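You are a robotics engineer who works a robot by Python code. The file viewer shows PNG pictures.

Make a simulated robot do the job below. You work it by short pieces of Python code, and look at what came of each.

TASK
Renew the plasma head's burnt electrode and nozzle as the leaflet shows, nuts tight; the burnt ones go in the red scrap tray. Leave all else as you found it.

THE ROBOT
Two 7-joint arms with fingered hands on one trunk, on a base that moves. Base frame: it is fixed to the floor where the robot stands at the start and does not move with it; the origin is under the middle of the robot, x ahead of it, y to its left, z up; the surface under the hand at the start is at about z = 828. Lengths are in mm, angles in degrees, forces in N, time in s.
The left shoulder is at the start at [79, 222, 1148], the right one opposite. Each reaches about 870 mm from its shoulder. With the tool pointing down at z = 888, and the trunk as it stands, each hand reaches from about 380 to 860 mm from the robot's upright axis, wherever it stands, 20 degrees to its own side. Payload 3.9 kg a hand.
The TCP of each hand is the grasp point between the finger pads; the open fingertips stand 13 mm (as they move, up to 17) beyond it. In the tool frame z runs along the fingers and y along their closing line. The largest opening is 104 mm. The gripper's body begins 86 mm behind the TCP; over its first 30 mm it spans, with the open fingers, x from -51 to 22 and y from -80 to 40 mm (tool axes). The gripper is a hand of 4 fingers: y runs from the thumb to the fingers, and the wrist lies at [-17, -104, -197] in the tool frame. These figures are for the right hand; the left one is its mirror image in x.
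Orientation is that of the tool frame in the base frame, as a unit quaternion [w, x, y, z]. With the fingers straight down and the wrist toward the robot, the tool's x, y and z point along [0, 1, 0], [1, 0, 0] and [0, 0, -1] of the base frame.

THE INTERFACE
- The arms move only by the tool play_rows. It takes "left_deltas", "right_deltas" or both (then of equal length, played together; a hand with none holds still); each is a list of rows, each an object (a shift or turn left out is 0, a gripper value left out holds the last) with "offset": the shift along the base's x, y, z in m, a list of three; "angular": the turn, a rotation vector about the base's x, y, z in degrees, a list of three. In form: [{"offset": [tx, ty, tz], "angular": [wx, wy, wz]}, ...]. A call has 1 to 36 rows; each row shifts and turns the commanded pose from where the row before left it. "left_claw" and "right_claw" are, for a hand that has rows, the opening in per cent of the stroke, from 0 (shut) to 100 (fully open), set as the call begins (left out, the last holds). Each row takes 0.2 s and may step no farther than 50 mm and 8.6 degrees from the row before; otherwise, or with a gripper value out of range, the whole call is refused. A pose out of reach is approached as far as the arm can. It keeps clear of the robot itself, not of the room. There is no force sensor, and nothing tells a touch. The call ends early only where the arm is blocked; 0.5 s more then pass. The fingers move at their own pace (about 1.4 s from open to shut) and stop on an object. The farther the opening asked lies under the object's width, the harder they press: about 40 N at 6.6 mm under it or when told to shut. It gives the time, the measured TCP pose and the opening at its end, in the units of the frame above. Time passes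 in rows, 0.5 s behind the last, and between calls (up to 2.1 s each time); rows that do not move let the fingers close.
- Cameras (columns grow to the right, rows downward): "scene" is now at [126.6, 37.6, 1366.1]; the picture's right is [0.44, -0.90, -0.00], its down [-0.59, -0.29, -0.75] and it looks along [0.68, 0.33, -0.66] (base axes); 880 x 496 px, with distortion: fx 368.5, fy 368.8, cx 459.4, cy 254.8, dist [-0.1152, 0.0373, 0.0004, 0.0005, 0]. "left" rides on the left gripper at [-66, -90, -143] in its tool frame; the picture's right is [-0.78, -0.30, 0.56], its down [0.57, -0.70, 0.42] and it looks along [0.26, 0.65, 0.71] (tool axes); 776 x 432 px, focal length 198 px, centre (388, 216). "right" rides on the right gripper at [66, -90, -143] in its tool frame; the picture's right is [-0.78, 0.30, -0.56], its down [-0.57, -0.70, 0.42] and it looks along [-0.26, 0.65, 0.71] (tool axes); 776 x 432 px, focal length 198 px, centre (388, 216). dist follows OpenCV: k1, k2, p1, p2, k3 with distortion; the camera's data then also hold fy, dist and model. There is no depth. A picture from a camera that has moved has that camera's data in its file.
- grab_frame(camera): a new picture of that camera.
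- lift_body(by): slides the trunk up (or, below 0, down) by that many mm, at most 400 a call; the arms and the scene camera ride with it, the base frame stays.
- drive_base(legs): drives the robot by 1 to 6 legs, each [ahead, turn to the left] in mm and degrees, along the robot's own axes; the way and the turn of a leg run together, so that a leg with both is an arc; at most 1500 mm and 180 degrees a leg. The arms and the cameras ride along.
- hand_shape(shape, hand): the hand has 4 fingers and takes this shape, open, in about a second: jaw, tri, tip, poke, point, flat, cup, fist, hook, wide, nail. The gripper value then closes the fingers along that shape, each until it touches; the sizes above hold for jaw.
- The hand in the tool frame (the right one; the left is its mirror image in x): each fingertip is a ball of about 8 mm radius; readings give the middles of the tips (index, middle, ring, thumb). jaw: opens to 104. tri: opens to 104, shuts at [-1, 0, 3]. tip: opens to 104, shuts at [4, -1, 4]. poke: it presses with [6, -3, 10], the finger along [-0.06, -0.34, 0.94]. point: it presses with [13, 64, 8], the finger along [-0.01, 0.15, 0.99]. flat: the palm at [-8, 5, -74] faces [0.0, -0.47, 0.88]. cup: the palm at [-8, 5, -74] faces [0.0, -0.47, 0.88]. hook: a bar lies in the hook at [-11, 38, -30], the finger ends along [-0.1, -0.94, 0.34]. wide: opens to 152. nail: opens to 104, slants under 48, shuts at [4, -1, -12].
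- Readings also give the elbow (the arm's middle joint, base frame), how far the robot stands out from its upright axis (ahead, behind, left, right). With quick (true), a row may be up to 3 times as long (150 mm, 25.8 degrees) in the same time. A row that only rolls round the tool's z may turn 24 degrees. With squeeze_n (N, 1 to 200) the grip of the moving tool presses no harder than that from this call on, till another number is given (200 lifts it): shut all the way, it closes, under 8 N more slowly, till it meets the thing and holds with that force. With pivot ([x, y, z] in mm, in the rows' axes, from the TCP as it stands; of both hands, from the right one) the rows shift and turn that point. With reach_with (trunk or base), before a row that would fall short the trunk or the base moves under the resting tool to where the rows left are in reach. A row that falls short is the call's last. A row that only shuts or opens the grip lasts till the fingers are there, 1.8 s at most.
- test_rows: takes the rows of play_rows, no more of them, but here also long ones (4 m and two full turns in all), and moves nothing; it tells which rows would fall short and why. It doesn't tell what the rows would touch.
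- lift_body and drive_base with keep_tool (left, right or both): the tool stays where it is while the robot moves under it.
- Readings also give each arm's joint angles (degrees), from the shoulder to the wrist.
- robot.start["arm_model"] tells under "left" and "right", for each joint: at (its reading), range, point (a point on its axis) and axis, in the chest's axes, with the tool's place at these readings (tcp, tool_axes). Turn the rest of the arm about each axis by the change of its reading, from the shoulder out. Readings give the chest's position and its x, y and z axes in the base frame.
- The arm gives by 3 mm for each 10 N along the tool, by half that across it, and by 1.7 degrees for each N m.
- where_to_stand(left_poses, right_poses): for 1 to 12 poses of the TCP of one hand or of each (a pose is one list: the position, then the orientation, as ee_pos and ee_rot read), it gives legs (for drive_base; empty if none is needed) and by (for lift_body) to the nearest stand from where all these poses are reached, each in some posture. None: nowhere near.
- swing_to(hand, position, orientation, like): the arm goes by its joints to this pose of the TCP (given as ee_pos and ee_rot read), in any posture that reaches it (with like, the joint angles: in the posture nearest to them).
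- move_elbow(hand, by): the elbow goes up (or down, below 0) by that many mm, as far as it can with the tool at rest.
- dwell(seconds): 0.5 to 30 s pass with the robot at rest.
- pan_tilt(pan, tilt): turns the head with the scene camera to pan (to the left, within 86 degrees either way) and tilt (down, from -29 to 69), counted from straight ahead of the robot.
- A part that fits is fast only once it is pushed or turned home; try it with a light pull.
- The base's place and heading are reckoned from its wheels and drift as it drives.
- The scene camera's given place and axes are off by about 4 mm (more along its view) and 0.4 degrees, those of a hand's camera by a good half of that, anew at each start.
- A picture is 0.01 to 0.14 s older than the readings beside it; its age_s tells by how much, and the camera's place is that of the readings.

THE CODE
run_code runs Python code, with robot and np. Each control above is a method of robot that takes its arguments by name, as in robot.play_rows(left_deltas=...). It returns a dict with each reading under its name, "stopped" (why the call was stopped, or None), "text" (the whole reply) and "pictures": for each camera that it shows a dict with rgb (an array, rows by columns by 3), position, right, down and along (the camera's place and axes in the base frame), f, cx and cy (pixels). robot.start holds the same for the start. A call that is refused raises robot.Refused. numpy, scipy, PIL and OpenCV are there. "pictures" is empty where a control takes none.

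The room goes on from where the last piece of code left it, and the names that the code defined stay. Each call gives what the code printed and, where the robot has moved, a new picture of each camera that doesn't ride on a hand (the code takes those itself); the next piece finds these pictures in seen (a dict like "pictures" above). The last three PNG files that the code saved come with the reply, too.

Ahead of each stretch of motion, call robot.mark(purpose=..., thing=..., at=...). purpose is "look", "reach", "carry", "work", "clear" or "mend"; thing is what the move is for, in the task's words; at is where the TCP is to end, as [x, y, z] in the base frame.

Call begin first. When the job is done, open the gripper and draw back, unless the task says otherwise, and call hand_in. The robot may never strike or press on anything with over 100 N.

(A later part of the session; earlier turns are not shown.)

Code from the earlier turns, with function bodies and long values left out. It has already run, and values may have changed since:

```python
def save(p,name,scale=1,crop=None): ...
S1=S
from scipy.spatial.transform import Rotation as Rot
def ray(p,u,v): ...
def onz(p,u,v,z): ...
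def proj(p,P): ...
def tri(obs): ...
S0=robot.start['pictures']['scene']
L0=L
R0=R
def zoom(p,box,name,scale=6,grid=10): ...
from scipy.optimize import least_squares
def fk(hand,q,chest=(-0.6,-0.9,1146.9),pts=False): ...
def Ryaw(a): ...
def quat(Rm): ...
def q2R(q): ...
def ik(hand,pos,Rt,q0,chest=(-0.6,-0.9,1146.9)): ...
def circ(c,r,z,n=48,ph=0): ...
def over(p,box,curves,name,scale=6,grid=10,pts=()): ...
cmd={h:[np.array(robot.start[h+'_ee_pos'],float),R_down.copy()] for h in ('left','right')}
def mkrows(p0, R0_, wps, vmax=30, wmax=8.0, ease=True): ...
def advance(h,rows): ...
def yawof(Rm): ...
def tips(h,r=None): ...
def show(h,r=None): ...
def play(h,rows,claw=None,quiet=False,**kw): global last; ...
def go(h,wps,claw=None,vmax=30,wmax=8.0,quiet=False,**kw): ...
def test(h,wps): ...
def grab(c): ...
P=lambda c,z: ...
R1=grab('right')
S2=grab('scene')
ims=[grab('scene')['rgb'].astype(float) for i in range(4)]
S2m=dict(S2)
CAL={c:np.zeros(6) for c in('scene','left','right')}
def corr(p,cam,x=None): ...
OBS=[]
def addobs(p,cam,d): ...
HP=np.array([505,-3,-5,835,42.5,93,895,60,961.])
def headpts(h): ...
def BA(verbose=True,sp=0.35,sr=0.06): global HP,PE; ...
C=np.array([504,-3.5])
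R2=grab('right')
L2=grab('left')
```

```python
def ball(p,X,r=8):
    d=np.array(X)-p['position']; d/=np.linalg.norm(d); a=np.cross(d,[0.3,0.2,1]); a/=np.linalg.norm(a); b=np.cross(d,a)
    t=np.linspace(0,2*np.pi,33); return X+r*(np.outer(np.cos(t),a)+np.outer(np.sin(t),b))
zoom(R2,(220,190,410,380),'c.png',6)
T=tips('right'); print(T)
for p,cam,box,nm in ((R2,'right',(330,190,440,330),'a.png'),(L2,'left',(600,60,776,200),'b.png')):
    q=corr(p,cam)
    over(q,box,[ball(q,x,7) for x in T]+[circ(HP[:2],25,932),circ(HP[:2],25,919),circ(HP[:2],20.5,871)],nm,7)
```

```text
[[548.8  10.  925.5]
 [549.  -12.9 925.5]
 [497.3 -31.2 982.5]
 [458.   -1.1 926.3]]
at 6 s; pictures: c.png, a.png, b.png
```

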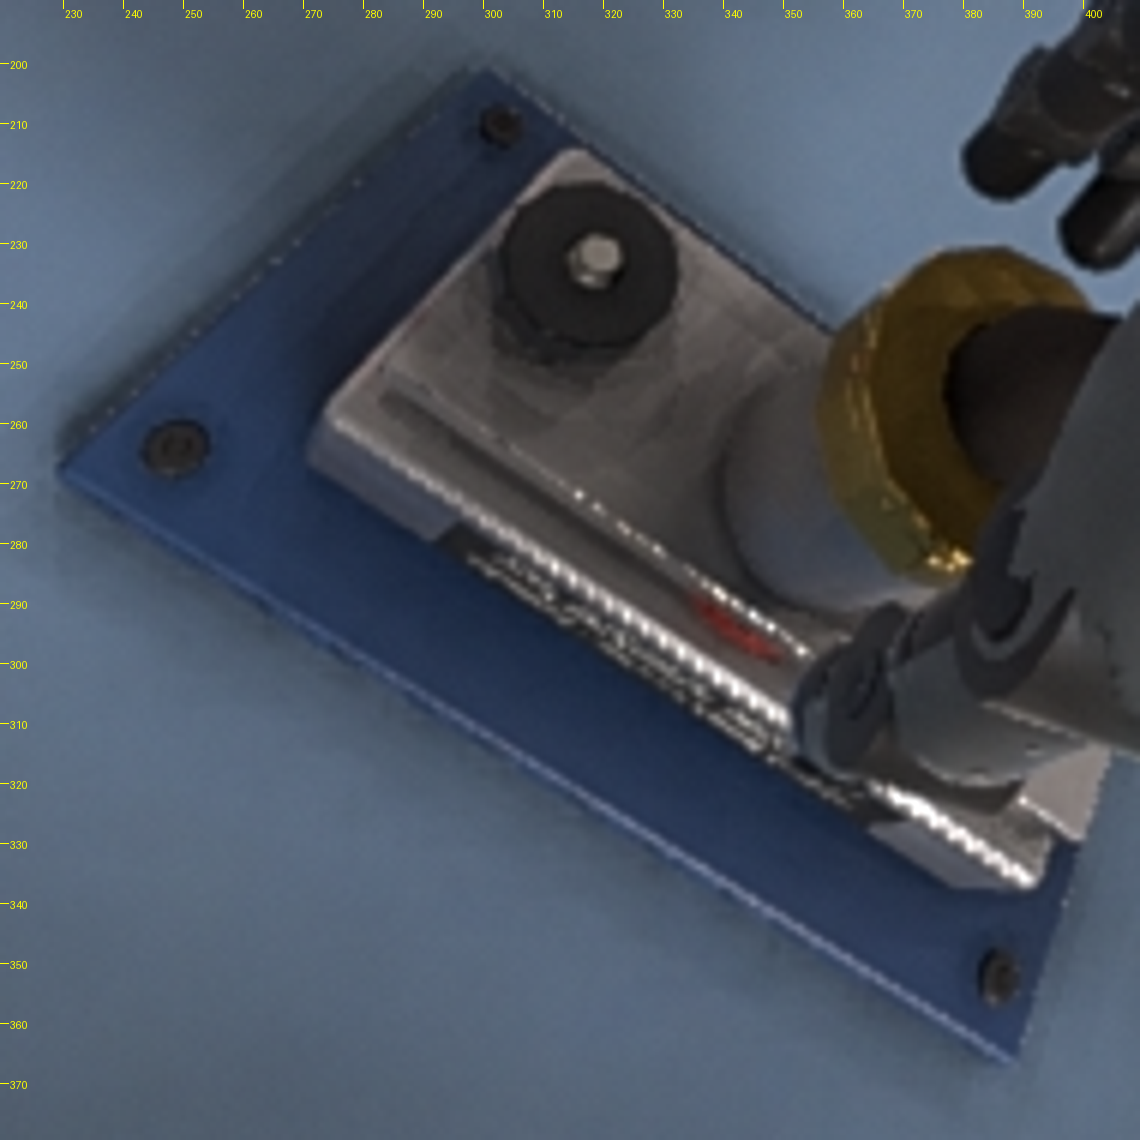

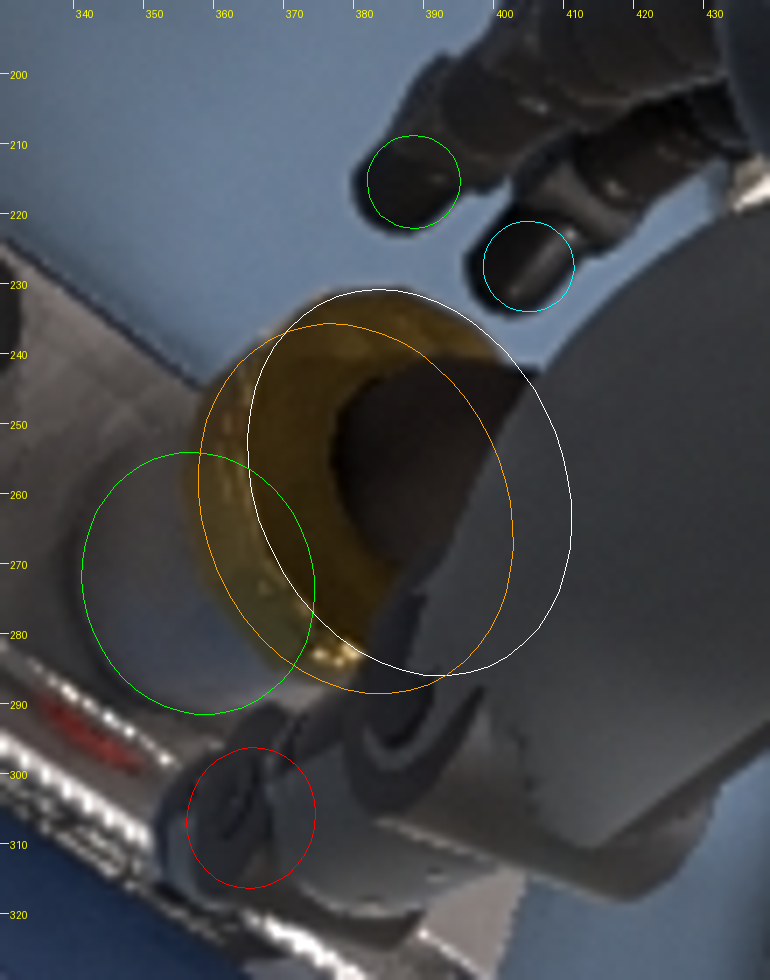

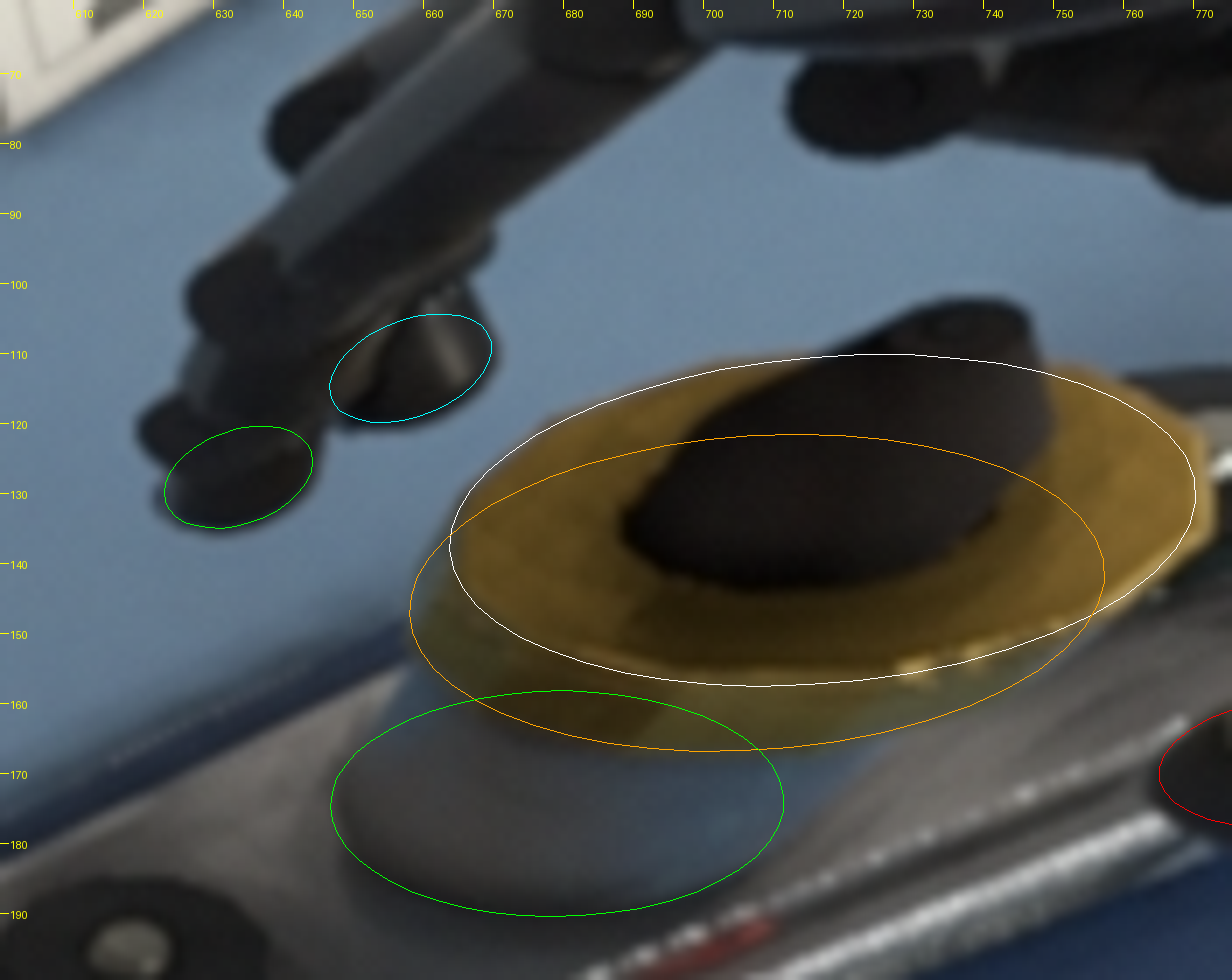

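```python
FOBS=[(R2,'right',T[0],(386.6,215.8)),(R2,'right',T[1],(402.7,227.6)),(L2,'left',T[0],(633,127.8)),(L2,'left',T[1],(658,112.3))]
def BA(verbose=True,sp=0.4,sr=0.08):
    global HP,PE
    n=len(OBS)
    def f(x):
        cal=dict(scene=x[:6],left=x[6:12],right=x[12:18]); pts=headpts(x[18:27]); res=[]
        for i,(p,cam,d) in enumerate(OBS):
            e=x[27+6*i:33+6*i]
            q=corr(p,cam,cal[cam]+e)
            res+=list(((proj(q,[pts[k] for k in d])-np.array(list(d.values())))/0.35).ravel())
        for p,cam,X,uv in FOBS:
            res+=list((proj(corr(p,cam,cal[cam]),X)[0]-uv)/0.6)
        res+=list(x[:6]/[3,3,4,.3,.3,.3])+list(x[6:12]/[1.6,1.6,2.2,.18,.18,.18])+list(x[12:18]/[1.6,1.6,2.2,.18,.18,.18])
        res+=list((x[27:].reshape(-1,6)/[sp,sp,sp,sr,sr,sr]).ravel())
        return np.array(res)
    x0=np.r_[CAL['scene'],CAL['left'],CAL['right'],HP,np.zeros(6*n)]
    s=least_squares(f,x0,loss='soft_l1',f_scale=2)
    CAL['scene'],CAL['left'],CAL['right']=s.x[:6],s.x[6:12],s.x[12:18]; HP=s.x[18:27]; PE=s.x[27:].reshape(-1,6)
    sd=np.sqrt(np.diag(np.linalg.inv(s.jac.T@s.jac)))
    if verbose:
        print(CAL); print('HP',HP,'sd',sd[18:27]); m=sum(2*len(d) for _,_,d in OBS); print('rms px',0.35*np.sqrt(np.mean(s.fun[:m]**2)),'max',0.35*abs(s.fun[:m]).max(),'fobs',s.fun[m:m+2*len(FOBS)]*.6)
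addobs(R2,'right',dict(scrFL=(248.4,264),scrBL=(303,210.4),scrFR=(386,352.3),studL=(319,232)))
BA(); print(PE)
r=robot.test_rows(right_deltas=[{'offset':[0,0,0]}]); print(r['text'])
```

```text
{'scene': array([ 1.27,  2.61, -3.77, -0.02,  0.21,  0.09]), 'left': array([ 0.54,  0.78, -1.05, -0.22,  0.08, -0.02]), 'right': array([ 1.94, -1.37, -0.89,  0.14,  0.06, -0.21])}
HP [503.77  -4.5   -4.41 831.31  43.09  92.95 891.82  59.79 960.21] sd [0.75 0.71 0.12 1.21 0.16 0.26 1.12 0.23 1.03]
rms px 0.16960031405324436 max 0.47003658175623286 fobs [ 0.2  -0.29  0.55 -0.05  0.33  0.28 -0.12  0.24]
[[-0.48 -0.48  0.01  0.07 -0.05  0.05]
 [-0.05  0.02  0.02  0.02 -0.    0.  ]
 [ 0.08  0.02 -0.05 -0.02  0.02  0.  ]
 [-0.05 -0.18 -0.04 -0.    0.01 -0.05]
 [-0.06  0.26 -0.16 -0.05 -0.04 -0.06]
 [ 0.31  0.23  0.14 -0.02  0.05 -0.03]]
every row is in reach
right fingertips at the last pose, as now bent (base frame): [[549.0, 9.0, 927.0], [549.0, -13.0, 927.0], [497.0, -32.0, 985.0], [458.0, -2.0, 928.0]]
at 6 s; pictures: scene
```

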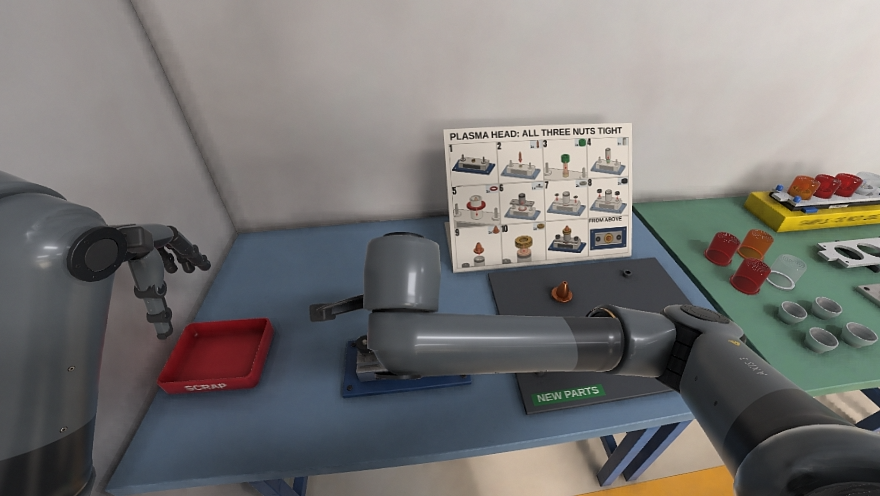

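```python
cmd['right'][0][1]+=1.3
C=np.array([503.8,-4.5])
go('right',[(P(C+[0,-0.5],931),Ryaw(0))],claw=56,quiet=True)
play('right',[{}],claw=0,squeeze_n=35)
T=tips('right'); print(T)
R3=grab('right'); L3=grab('left')
zoom(R3,(270,170,460,350),'a.png',6); zoom(L3,(600,20,776,200),'b.png',6)
```

```text
right t 8.2 pos [503.1, -4.5, 930.5] err [-0.7  0.5 -0.5] yaw 0.0 rerr [0. 0. 0.] w 37.2 stop None
   tips [[8.2, 27.8, 4.1], [-11.7, 27.5, 3.5], [-29.7, -7.0, -58.9], [-0.7, -30.8, 3.3]] q [50.4, 37.3, -58.4, 125.6, 28.0, -100.4, 79.7] chestz 1146.5
[[530.9   3.7 926.4]
 [530.6 -16.2 927. ]
 [496.1 -34.2 989.4]
 [472.3  -5.2 927.2]]
at 8 s; pictures: scene, a.png, b.png
```

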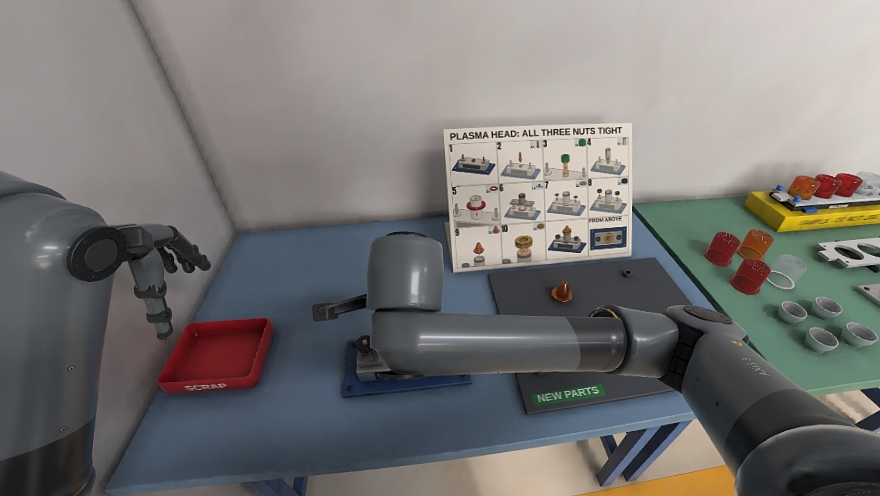

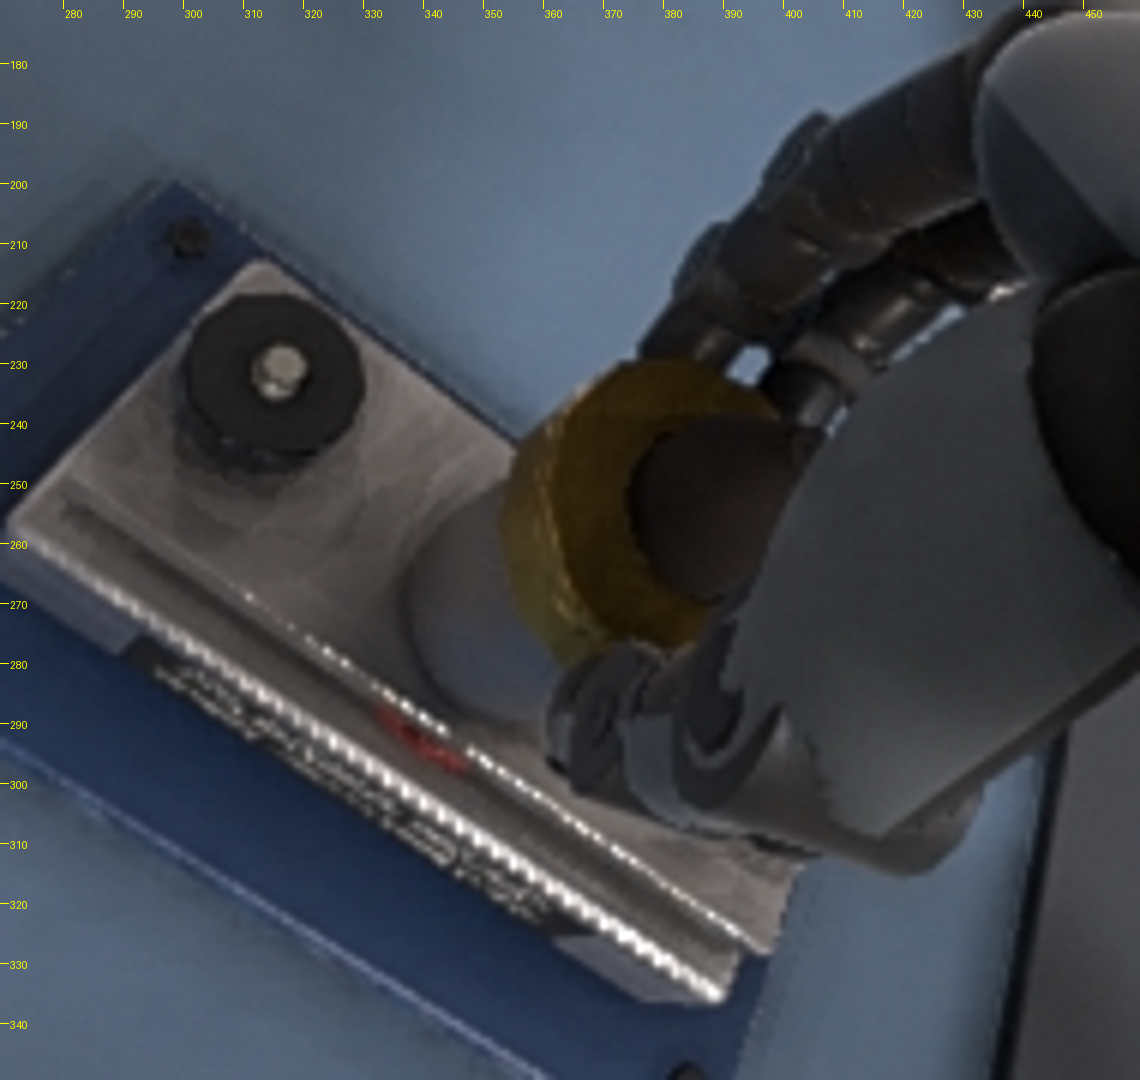

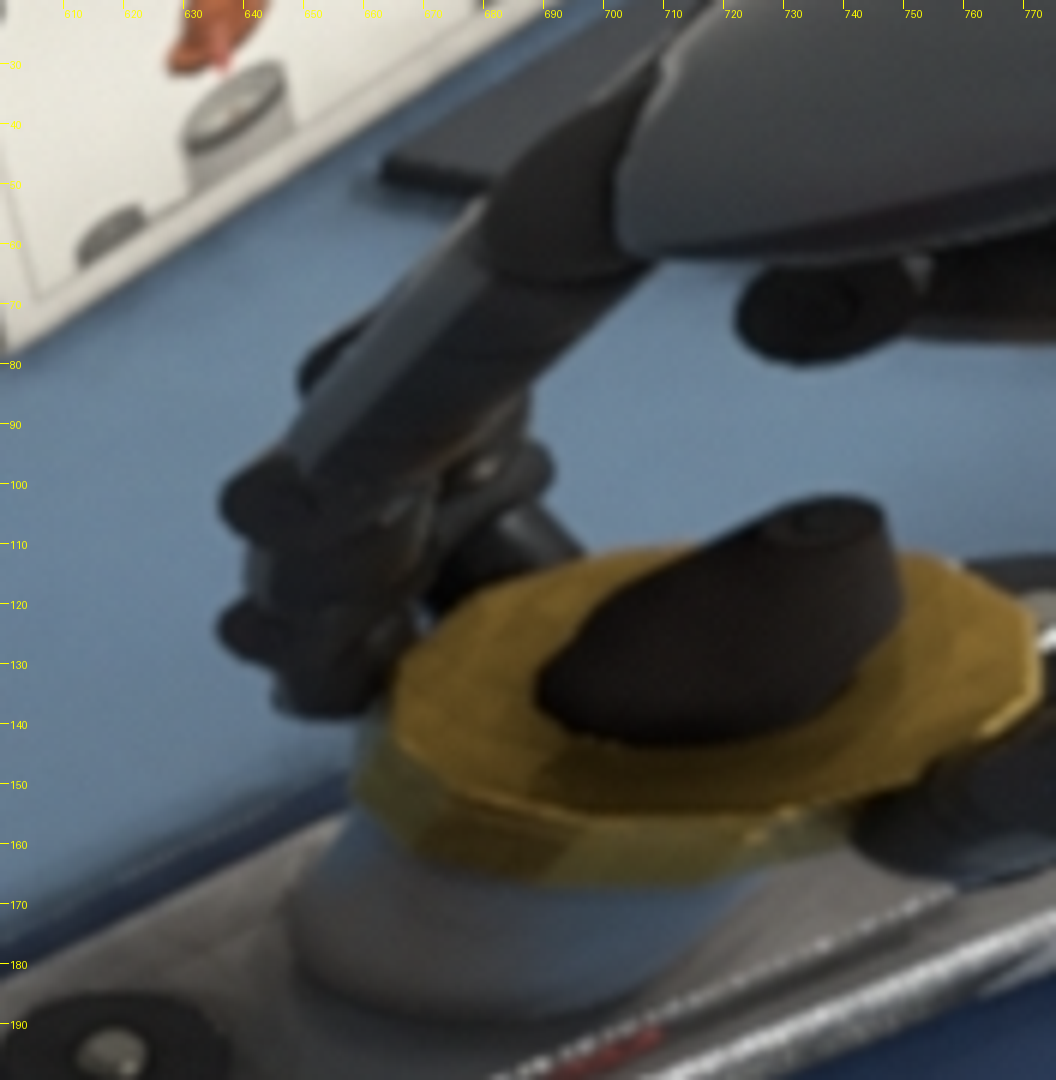

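```python
robot.mark(purpose="work",thing="brass nozzle nut",at=[504,-5,931])
go('right',[(P(C+[0,-0.3],931),Ryaw(20),30,5),(P(C+[0,-0.3],931.5),Ryaw(80),30,8.5)])
T=tips('right'); print(T)
R4=grab('right'); L4=grab('left'); S4=grab('scene')
zoom(R4,(230,130,490,380),'a.png',4); zoom(L4,(600,20,776,200),'b.png',6); zoom(S4,(330,250,480,405),'c.png',7)
```

```text
right t 11.0 pos [504.3, -3.6, 931.1] err [ 0.5  1.2 -0.4] yaw 80.0 rerr [0.24 0.09 0.02] w 34.2 stop None
   tips [[8.2, 27.8, 4.1], [-11.2, 26.1, 4.7], [-29.9, -5.1, -64.1], [-0.2, -31.1, 3.6]] q [52.7, 49.9, -47.7, 117.3, 82.2, -67.0, -10.9] chestz 1144.8
[[501.04  25.22 927.13]
 [519.85  20.18 926.47]
 [532.97 -14.07 995.11]
 [499.1  -34.25 927.38]]
at 11 s; pictures: scene, a.png, b.png, c.png
```

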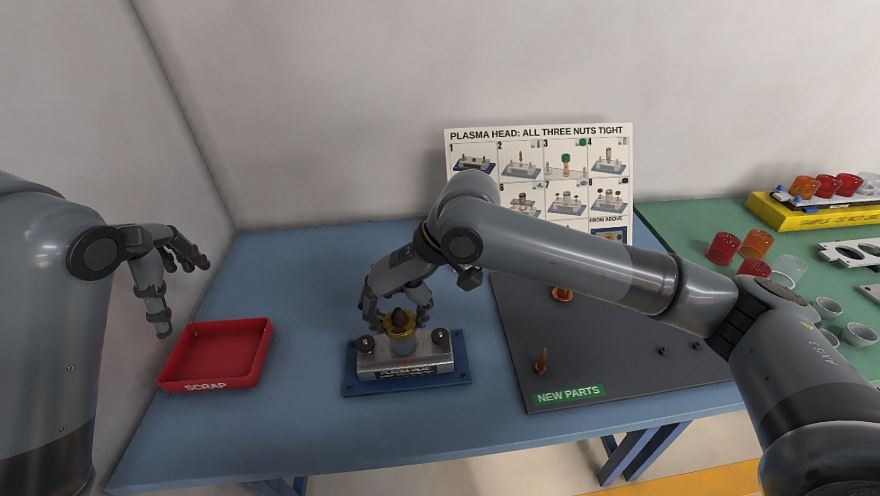

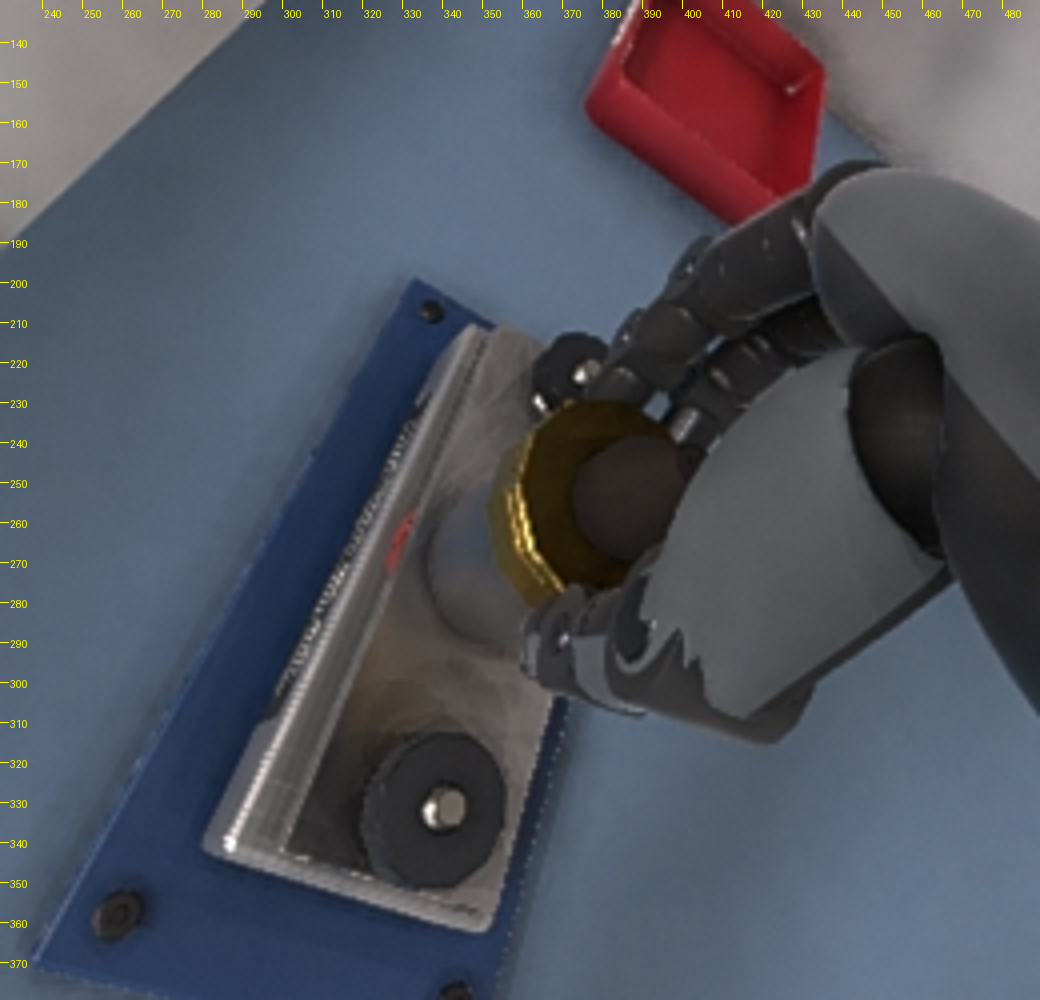

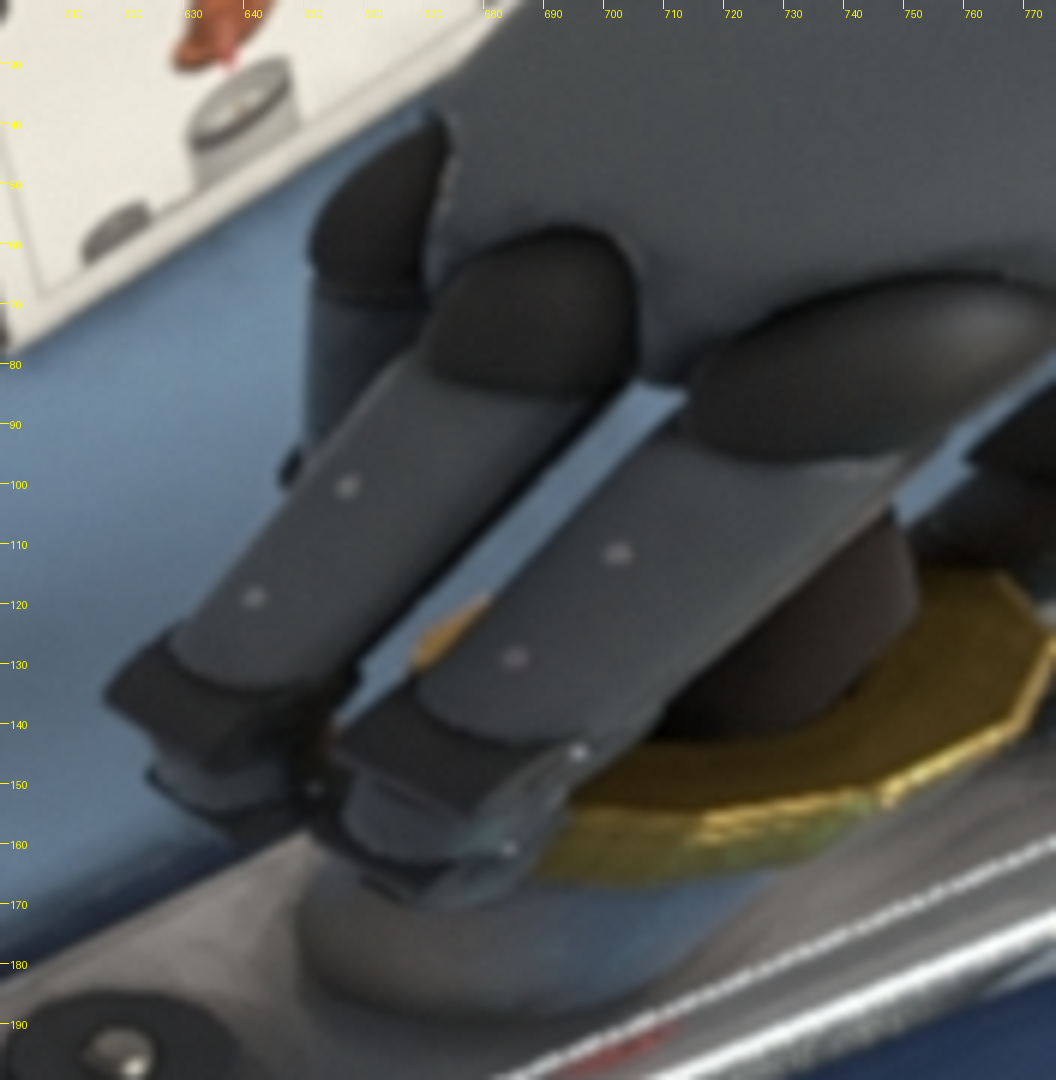

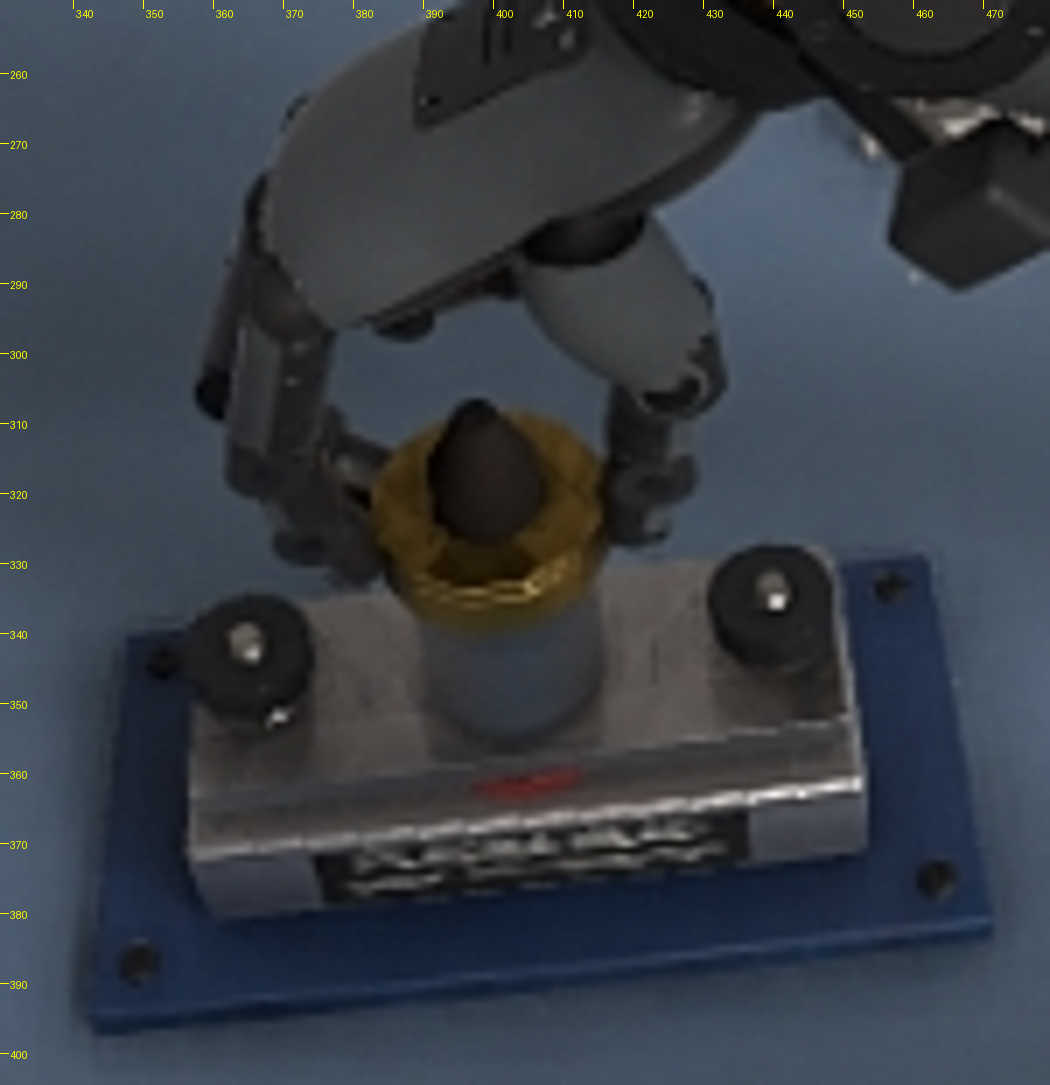

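```python
go('right',[(P(C+[0,-0.3],933),Ryaw(180),30,8.5)])
T=tips('right'); print(T)
R5=grab('right'); L5=grab('left'); S5=grab('scene')
zoom(R5,(230,130,490,380),'a.png',4); zoom(L5,(600,20,776,200),'b.png',6); zoom(S5,(330,250,480,405),'c.png',7)
```

```text
right t 13.8 pos [501.9, -3.8, 929.8] err [-1.9  1.  -3.2] yaw -179.8 rerr [0.4  0.24 0.24] w 34.2 stop None
   tips [[8.2, 27.8, 4.1], [-11.2, 26.1, 4.7], [-29.9, -5.1, -64.1], [-0.2, -31.1, 3.6]] q [83.8, 28.8, -69.6, 75.6, 121.5, -107.4, -111.9] chestz 1147.4
[[474.12 -12.09 925.76]
 [475.73   7.32 925.29]
 [507.15  25.67 994.09]
 [532.98  -3.44 926.07]]
at 14 s; pictures: scene, a.png, b.png, c.png
```

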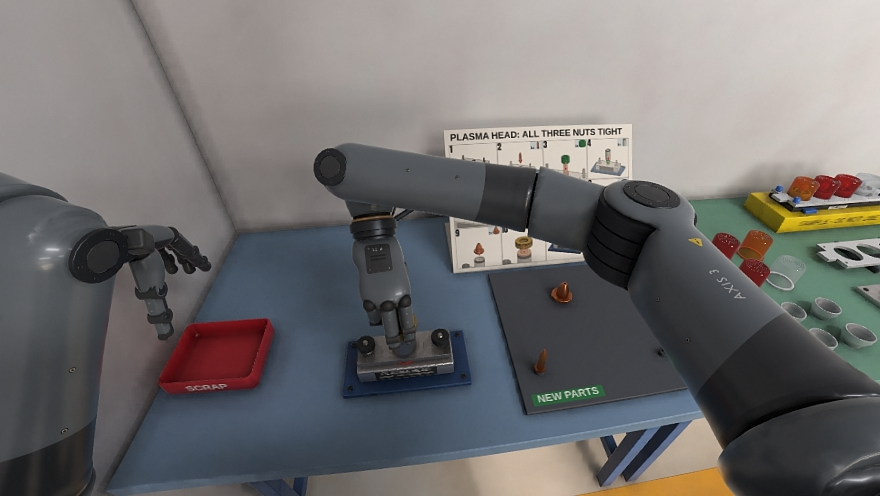

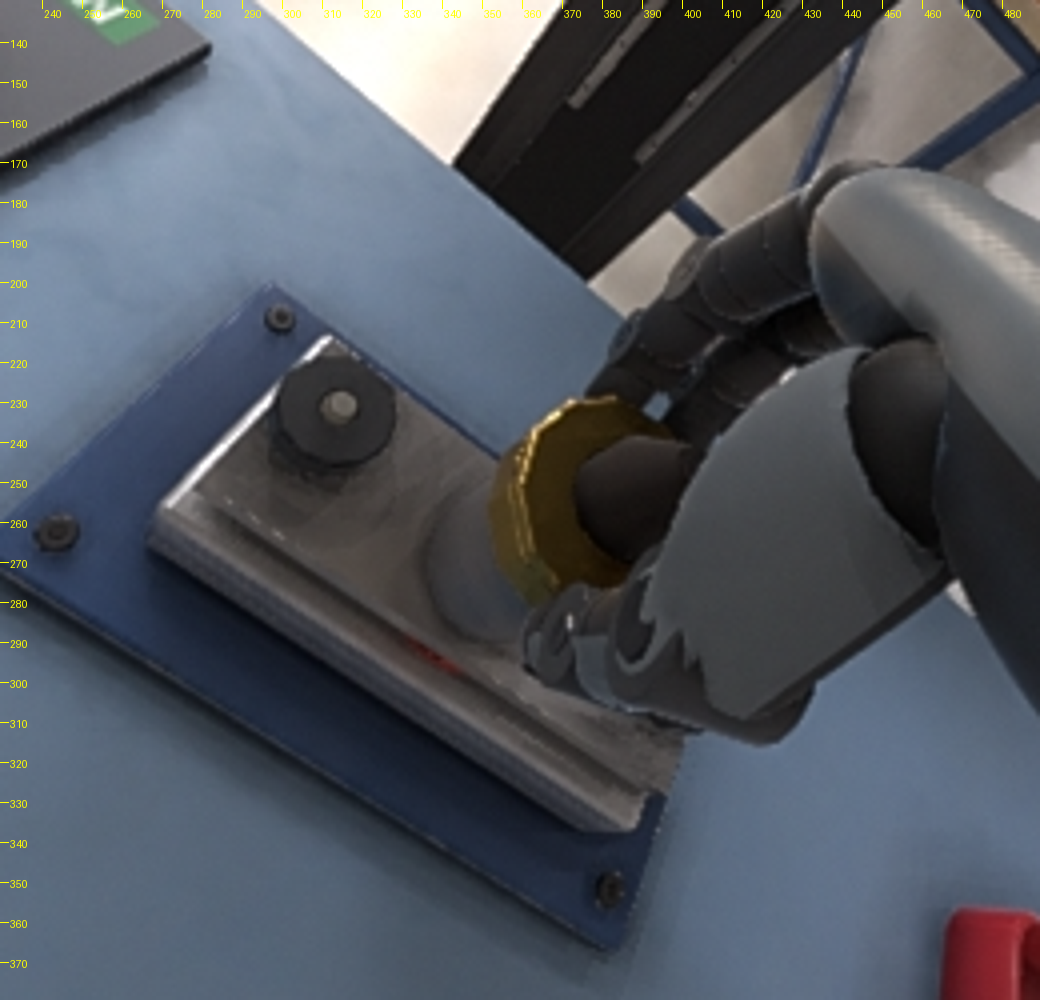

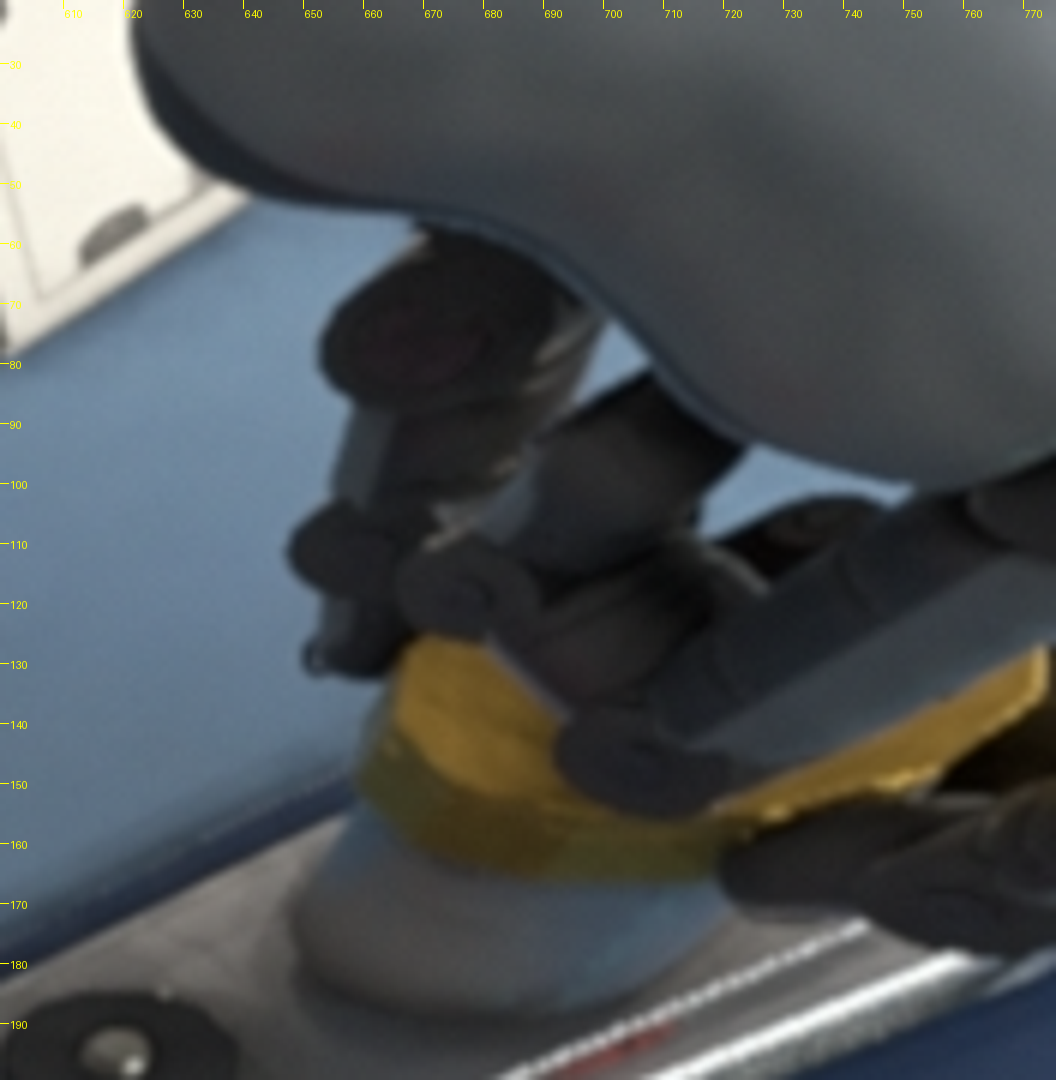

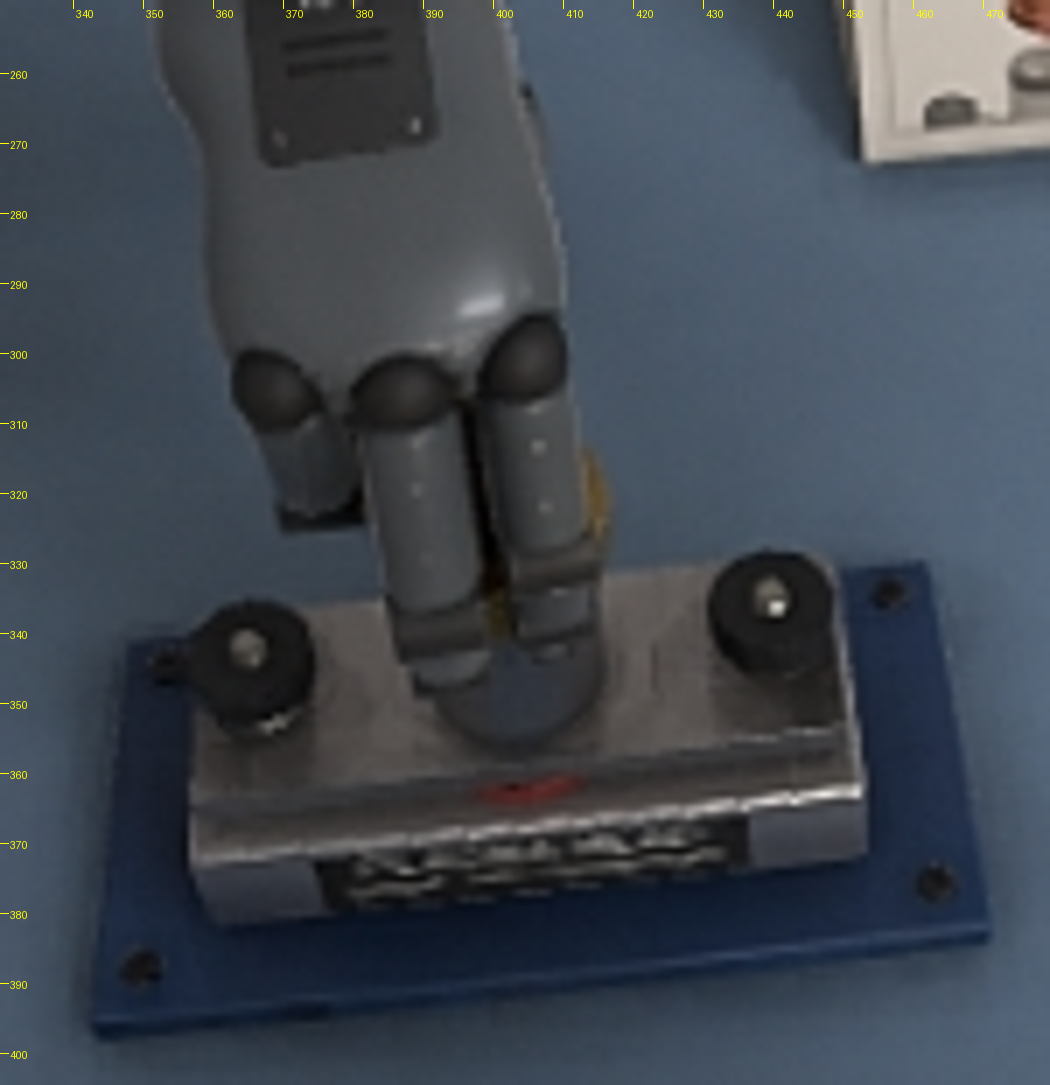

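```python
addobs(R4,'right',dict(scrFL=(337.5,207.2),scrFR=(259,358),studR=(342.3,331.3)))
addobs(R5,'right',dict(scrFR=(299.5,208.6),scrBR=(243.8,262.3),scrBL=(381.8,351.6),studR=(315,230.5)))
BA(sp=0.8,sr=0.15); print(PE)
def rollrows(a,step):
    n=int(np.ceil(abs(a)/step-1e-9)); return [{'angular':[0,0,float(a/n)]} for i in range(n)]
def turnrows(a,dz,step=8.5,dxy=(0,0)):
    n=int(np.ceil(abs(a)/step-1e-9)); return [{'angular':[0,0,float(a/n)],'offset':[float(dxy[0]/n/1000),float(dxy[1]/n/1000),float(dz/n/1000)]} for i in range(n)]
C=np.array([503.2,-4.4])
play('right',[{'offset':[-0.0006,0,-0.001]},{}]+rollrows(-180,15),claw=63)
```

```text
{'scene': array([ 1.14,  2.48, -3.76, -0.02,  0.22,  0.11]), 'left': array([ 0.42,  1.04, -1.27, -0.17,  0.06,  0.  ]), 'right': array([ 1.85, -1.48, -1.47,  0.07,  0.13, -0.19])}
HP [503.09  -4.61  -4.48 832.39  43.04  92.75 892.88  59.74 961.04] sd [0.51 0.48 0.15 1.15 0.18 0.34 1.   0.25 0.89]
rms px 0.1564702240653184 max 0.4477024104343172 fobs [ 0.06 -0.43  0.38 -0.24  0.26  0.19 -0.22  0.15]
[[-0.55 -0.48 -0.04  0.07 -0.01  0.07]
 [-0.14  0.18  0.01  0.02  0.02  0.01]
 [ 0.22 -0.02 -0.15 -0.02  0.03  0.02]
 [ 0.05 -0.33 -0.42 -0.01  0.08 -0.1 ]
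 [-0.16  0.29 -0.48 -0.05 -0.08 -0.08]
 [ 0.5   0.36  0.16 -0.    0.06 -0.04]
 [ 0.17 -0.04  0.04 -0.    0.03 -0.06]
 [-0.26  0.65  0.15 -0.12 -0.    0.  ]]
right t 17.0 pos [503.2, -3.7, 931.2] err [ 0.   1.1 -0.8] yaw -0.2 rerr [ 0.41 -0.08 -0.16] w 66.6 stop None
   tips [[10.2, 39.6, 3.9], [-10.5, 41.5, 3.8], [-29.6, -6.7, -54.5], [-0.1, -42.6, 3.3]] q [85.7, 53.5, -89.3, 129.6, 47.2, -78.7, 103.0] chestz 1147.4
at 17 s; pictures: scene
```

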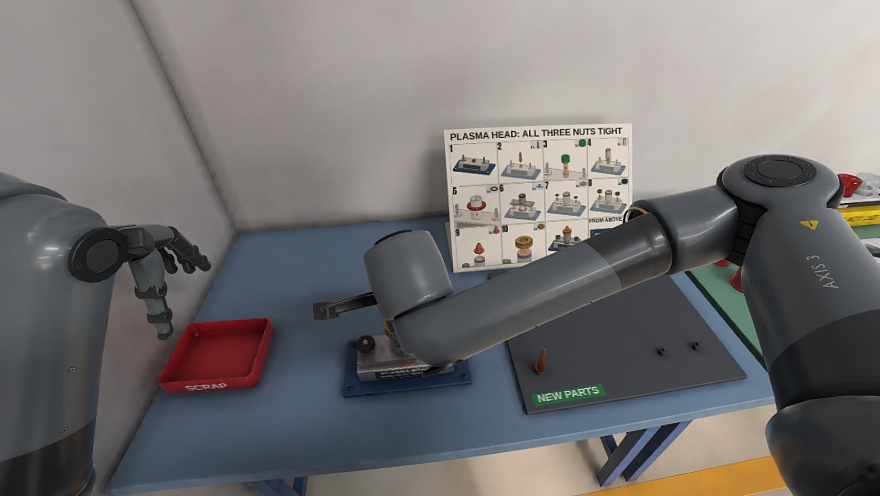

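```python
cmd['right'][0][1]+=1.0
L6=grab('left'); R6=grab('right')
play('right',[{'offset':[0,-0.0007,0]},{},{}],claw=0,squeeze_n=30)
play('right',turnrows(180,3.0))
T=tips('right'); print(T)
R7=grab('right'); L7=grab('left'); S7=grab('scene')
zoom(L6,(600,20,776,200),'a.png',6); zoom(L7,(600,20,776,200),'b.png',6); zoom(R7,(230,130,490,380),'c.png',4)
```

```text
right t 19.0 pos [502.5, -5.5, 931.4] err [-0.7 -1.  -0.6] yaw -0.1 rerr [ 0.    0.16 -0.08] w 37.7 stop None
   tips [[9.1, 28.7, 3.8], [-11.4, 26.7, 4.2], [-30.8, -7.0, -61.3], [-0.2, -30.9, 2.9]] q [85.8, 53.3, -89.3, 129.5, 47.6, -79.1, 102.7] chestz 1147.5
right t 23.9 pos [503.0, -2.6, 933.5] err [-0.2  1.9 -1.5] yaw -179.8 rerr [0.65 0.32 0.16] w 36.9 stop None
   tips [[9.1, 28.7, 3.8], [-11.4, 26.7, 4.2], [-30.4, -4.6, -64.5], [-0.2, -30.9, 2.9]] q [85.7, 29.5, -72.0, 75.5, 123.9, -106.0, -112.9] chestz 1147.6
[[474.3  -11.74 929.76]
 [476.24   8.77 929.58]
 [507.88  27.08 998.31]
 [533.88  -2.28 930.43]]
at 24 s; pictures: scene, a.png, b.png, c.png
```

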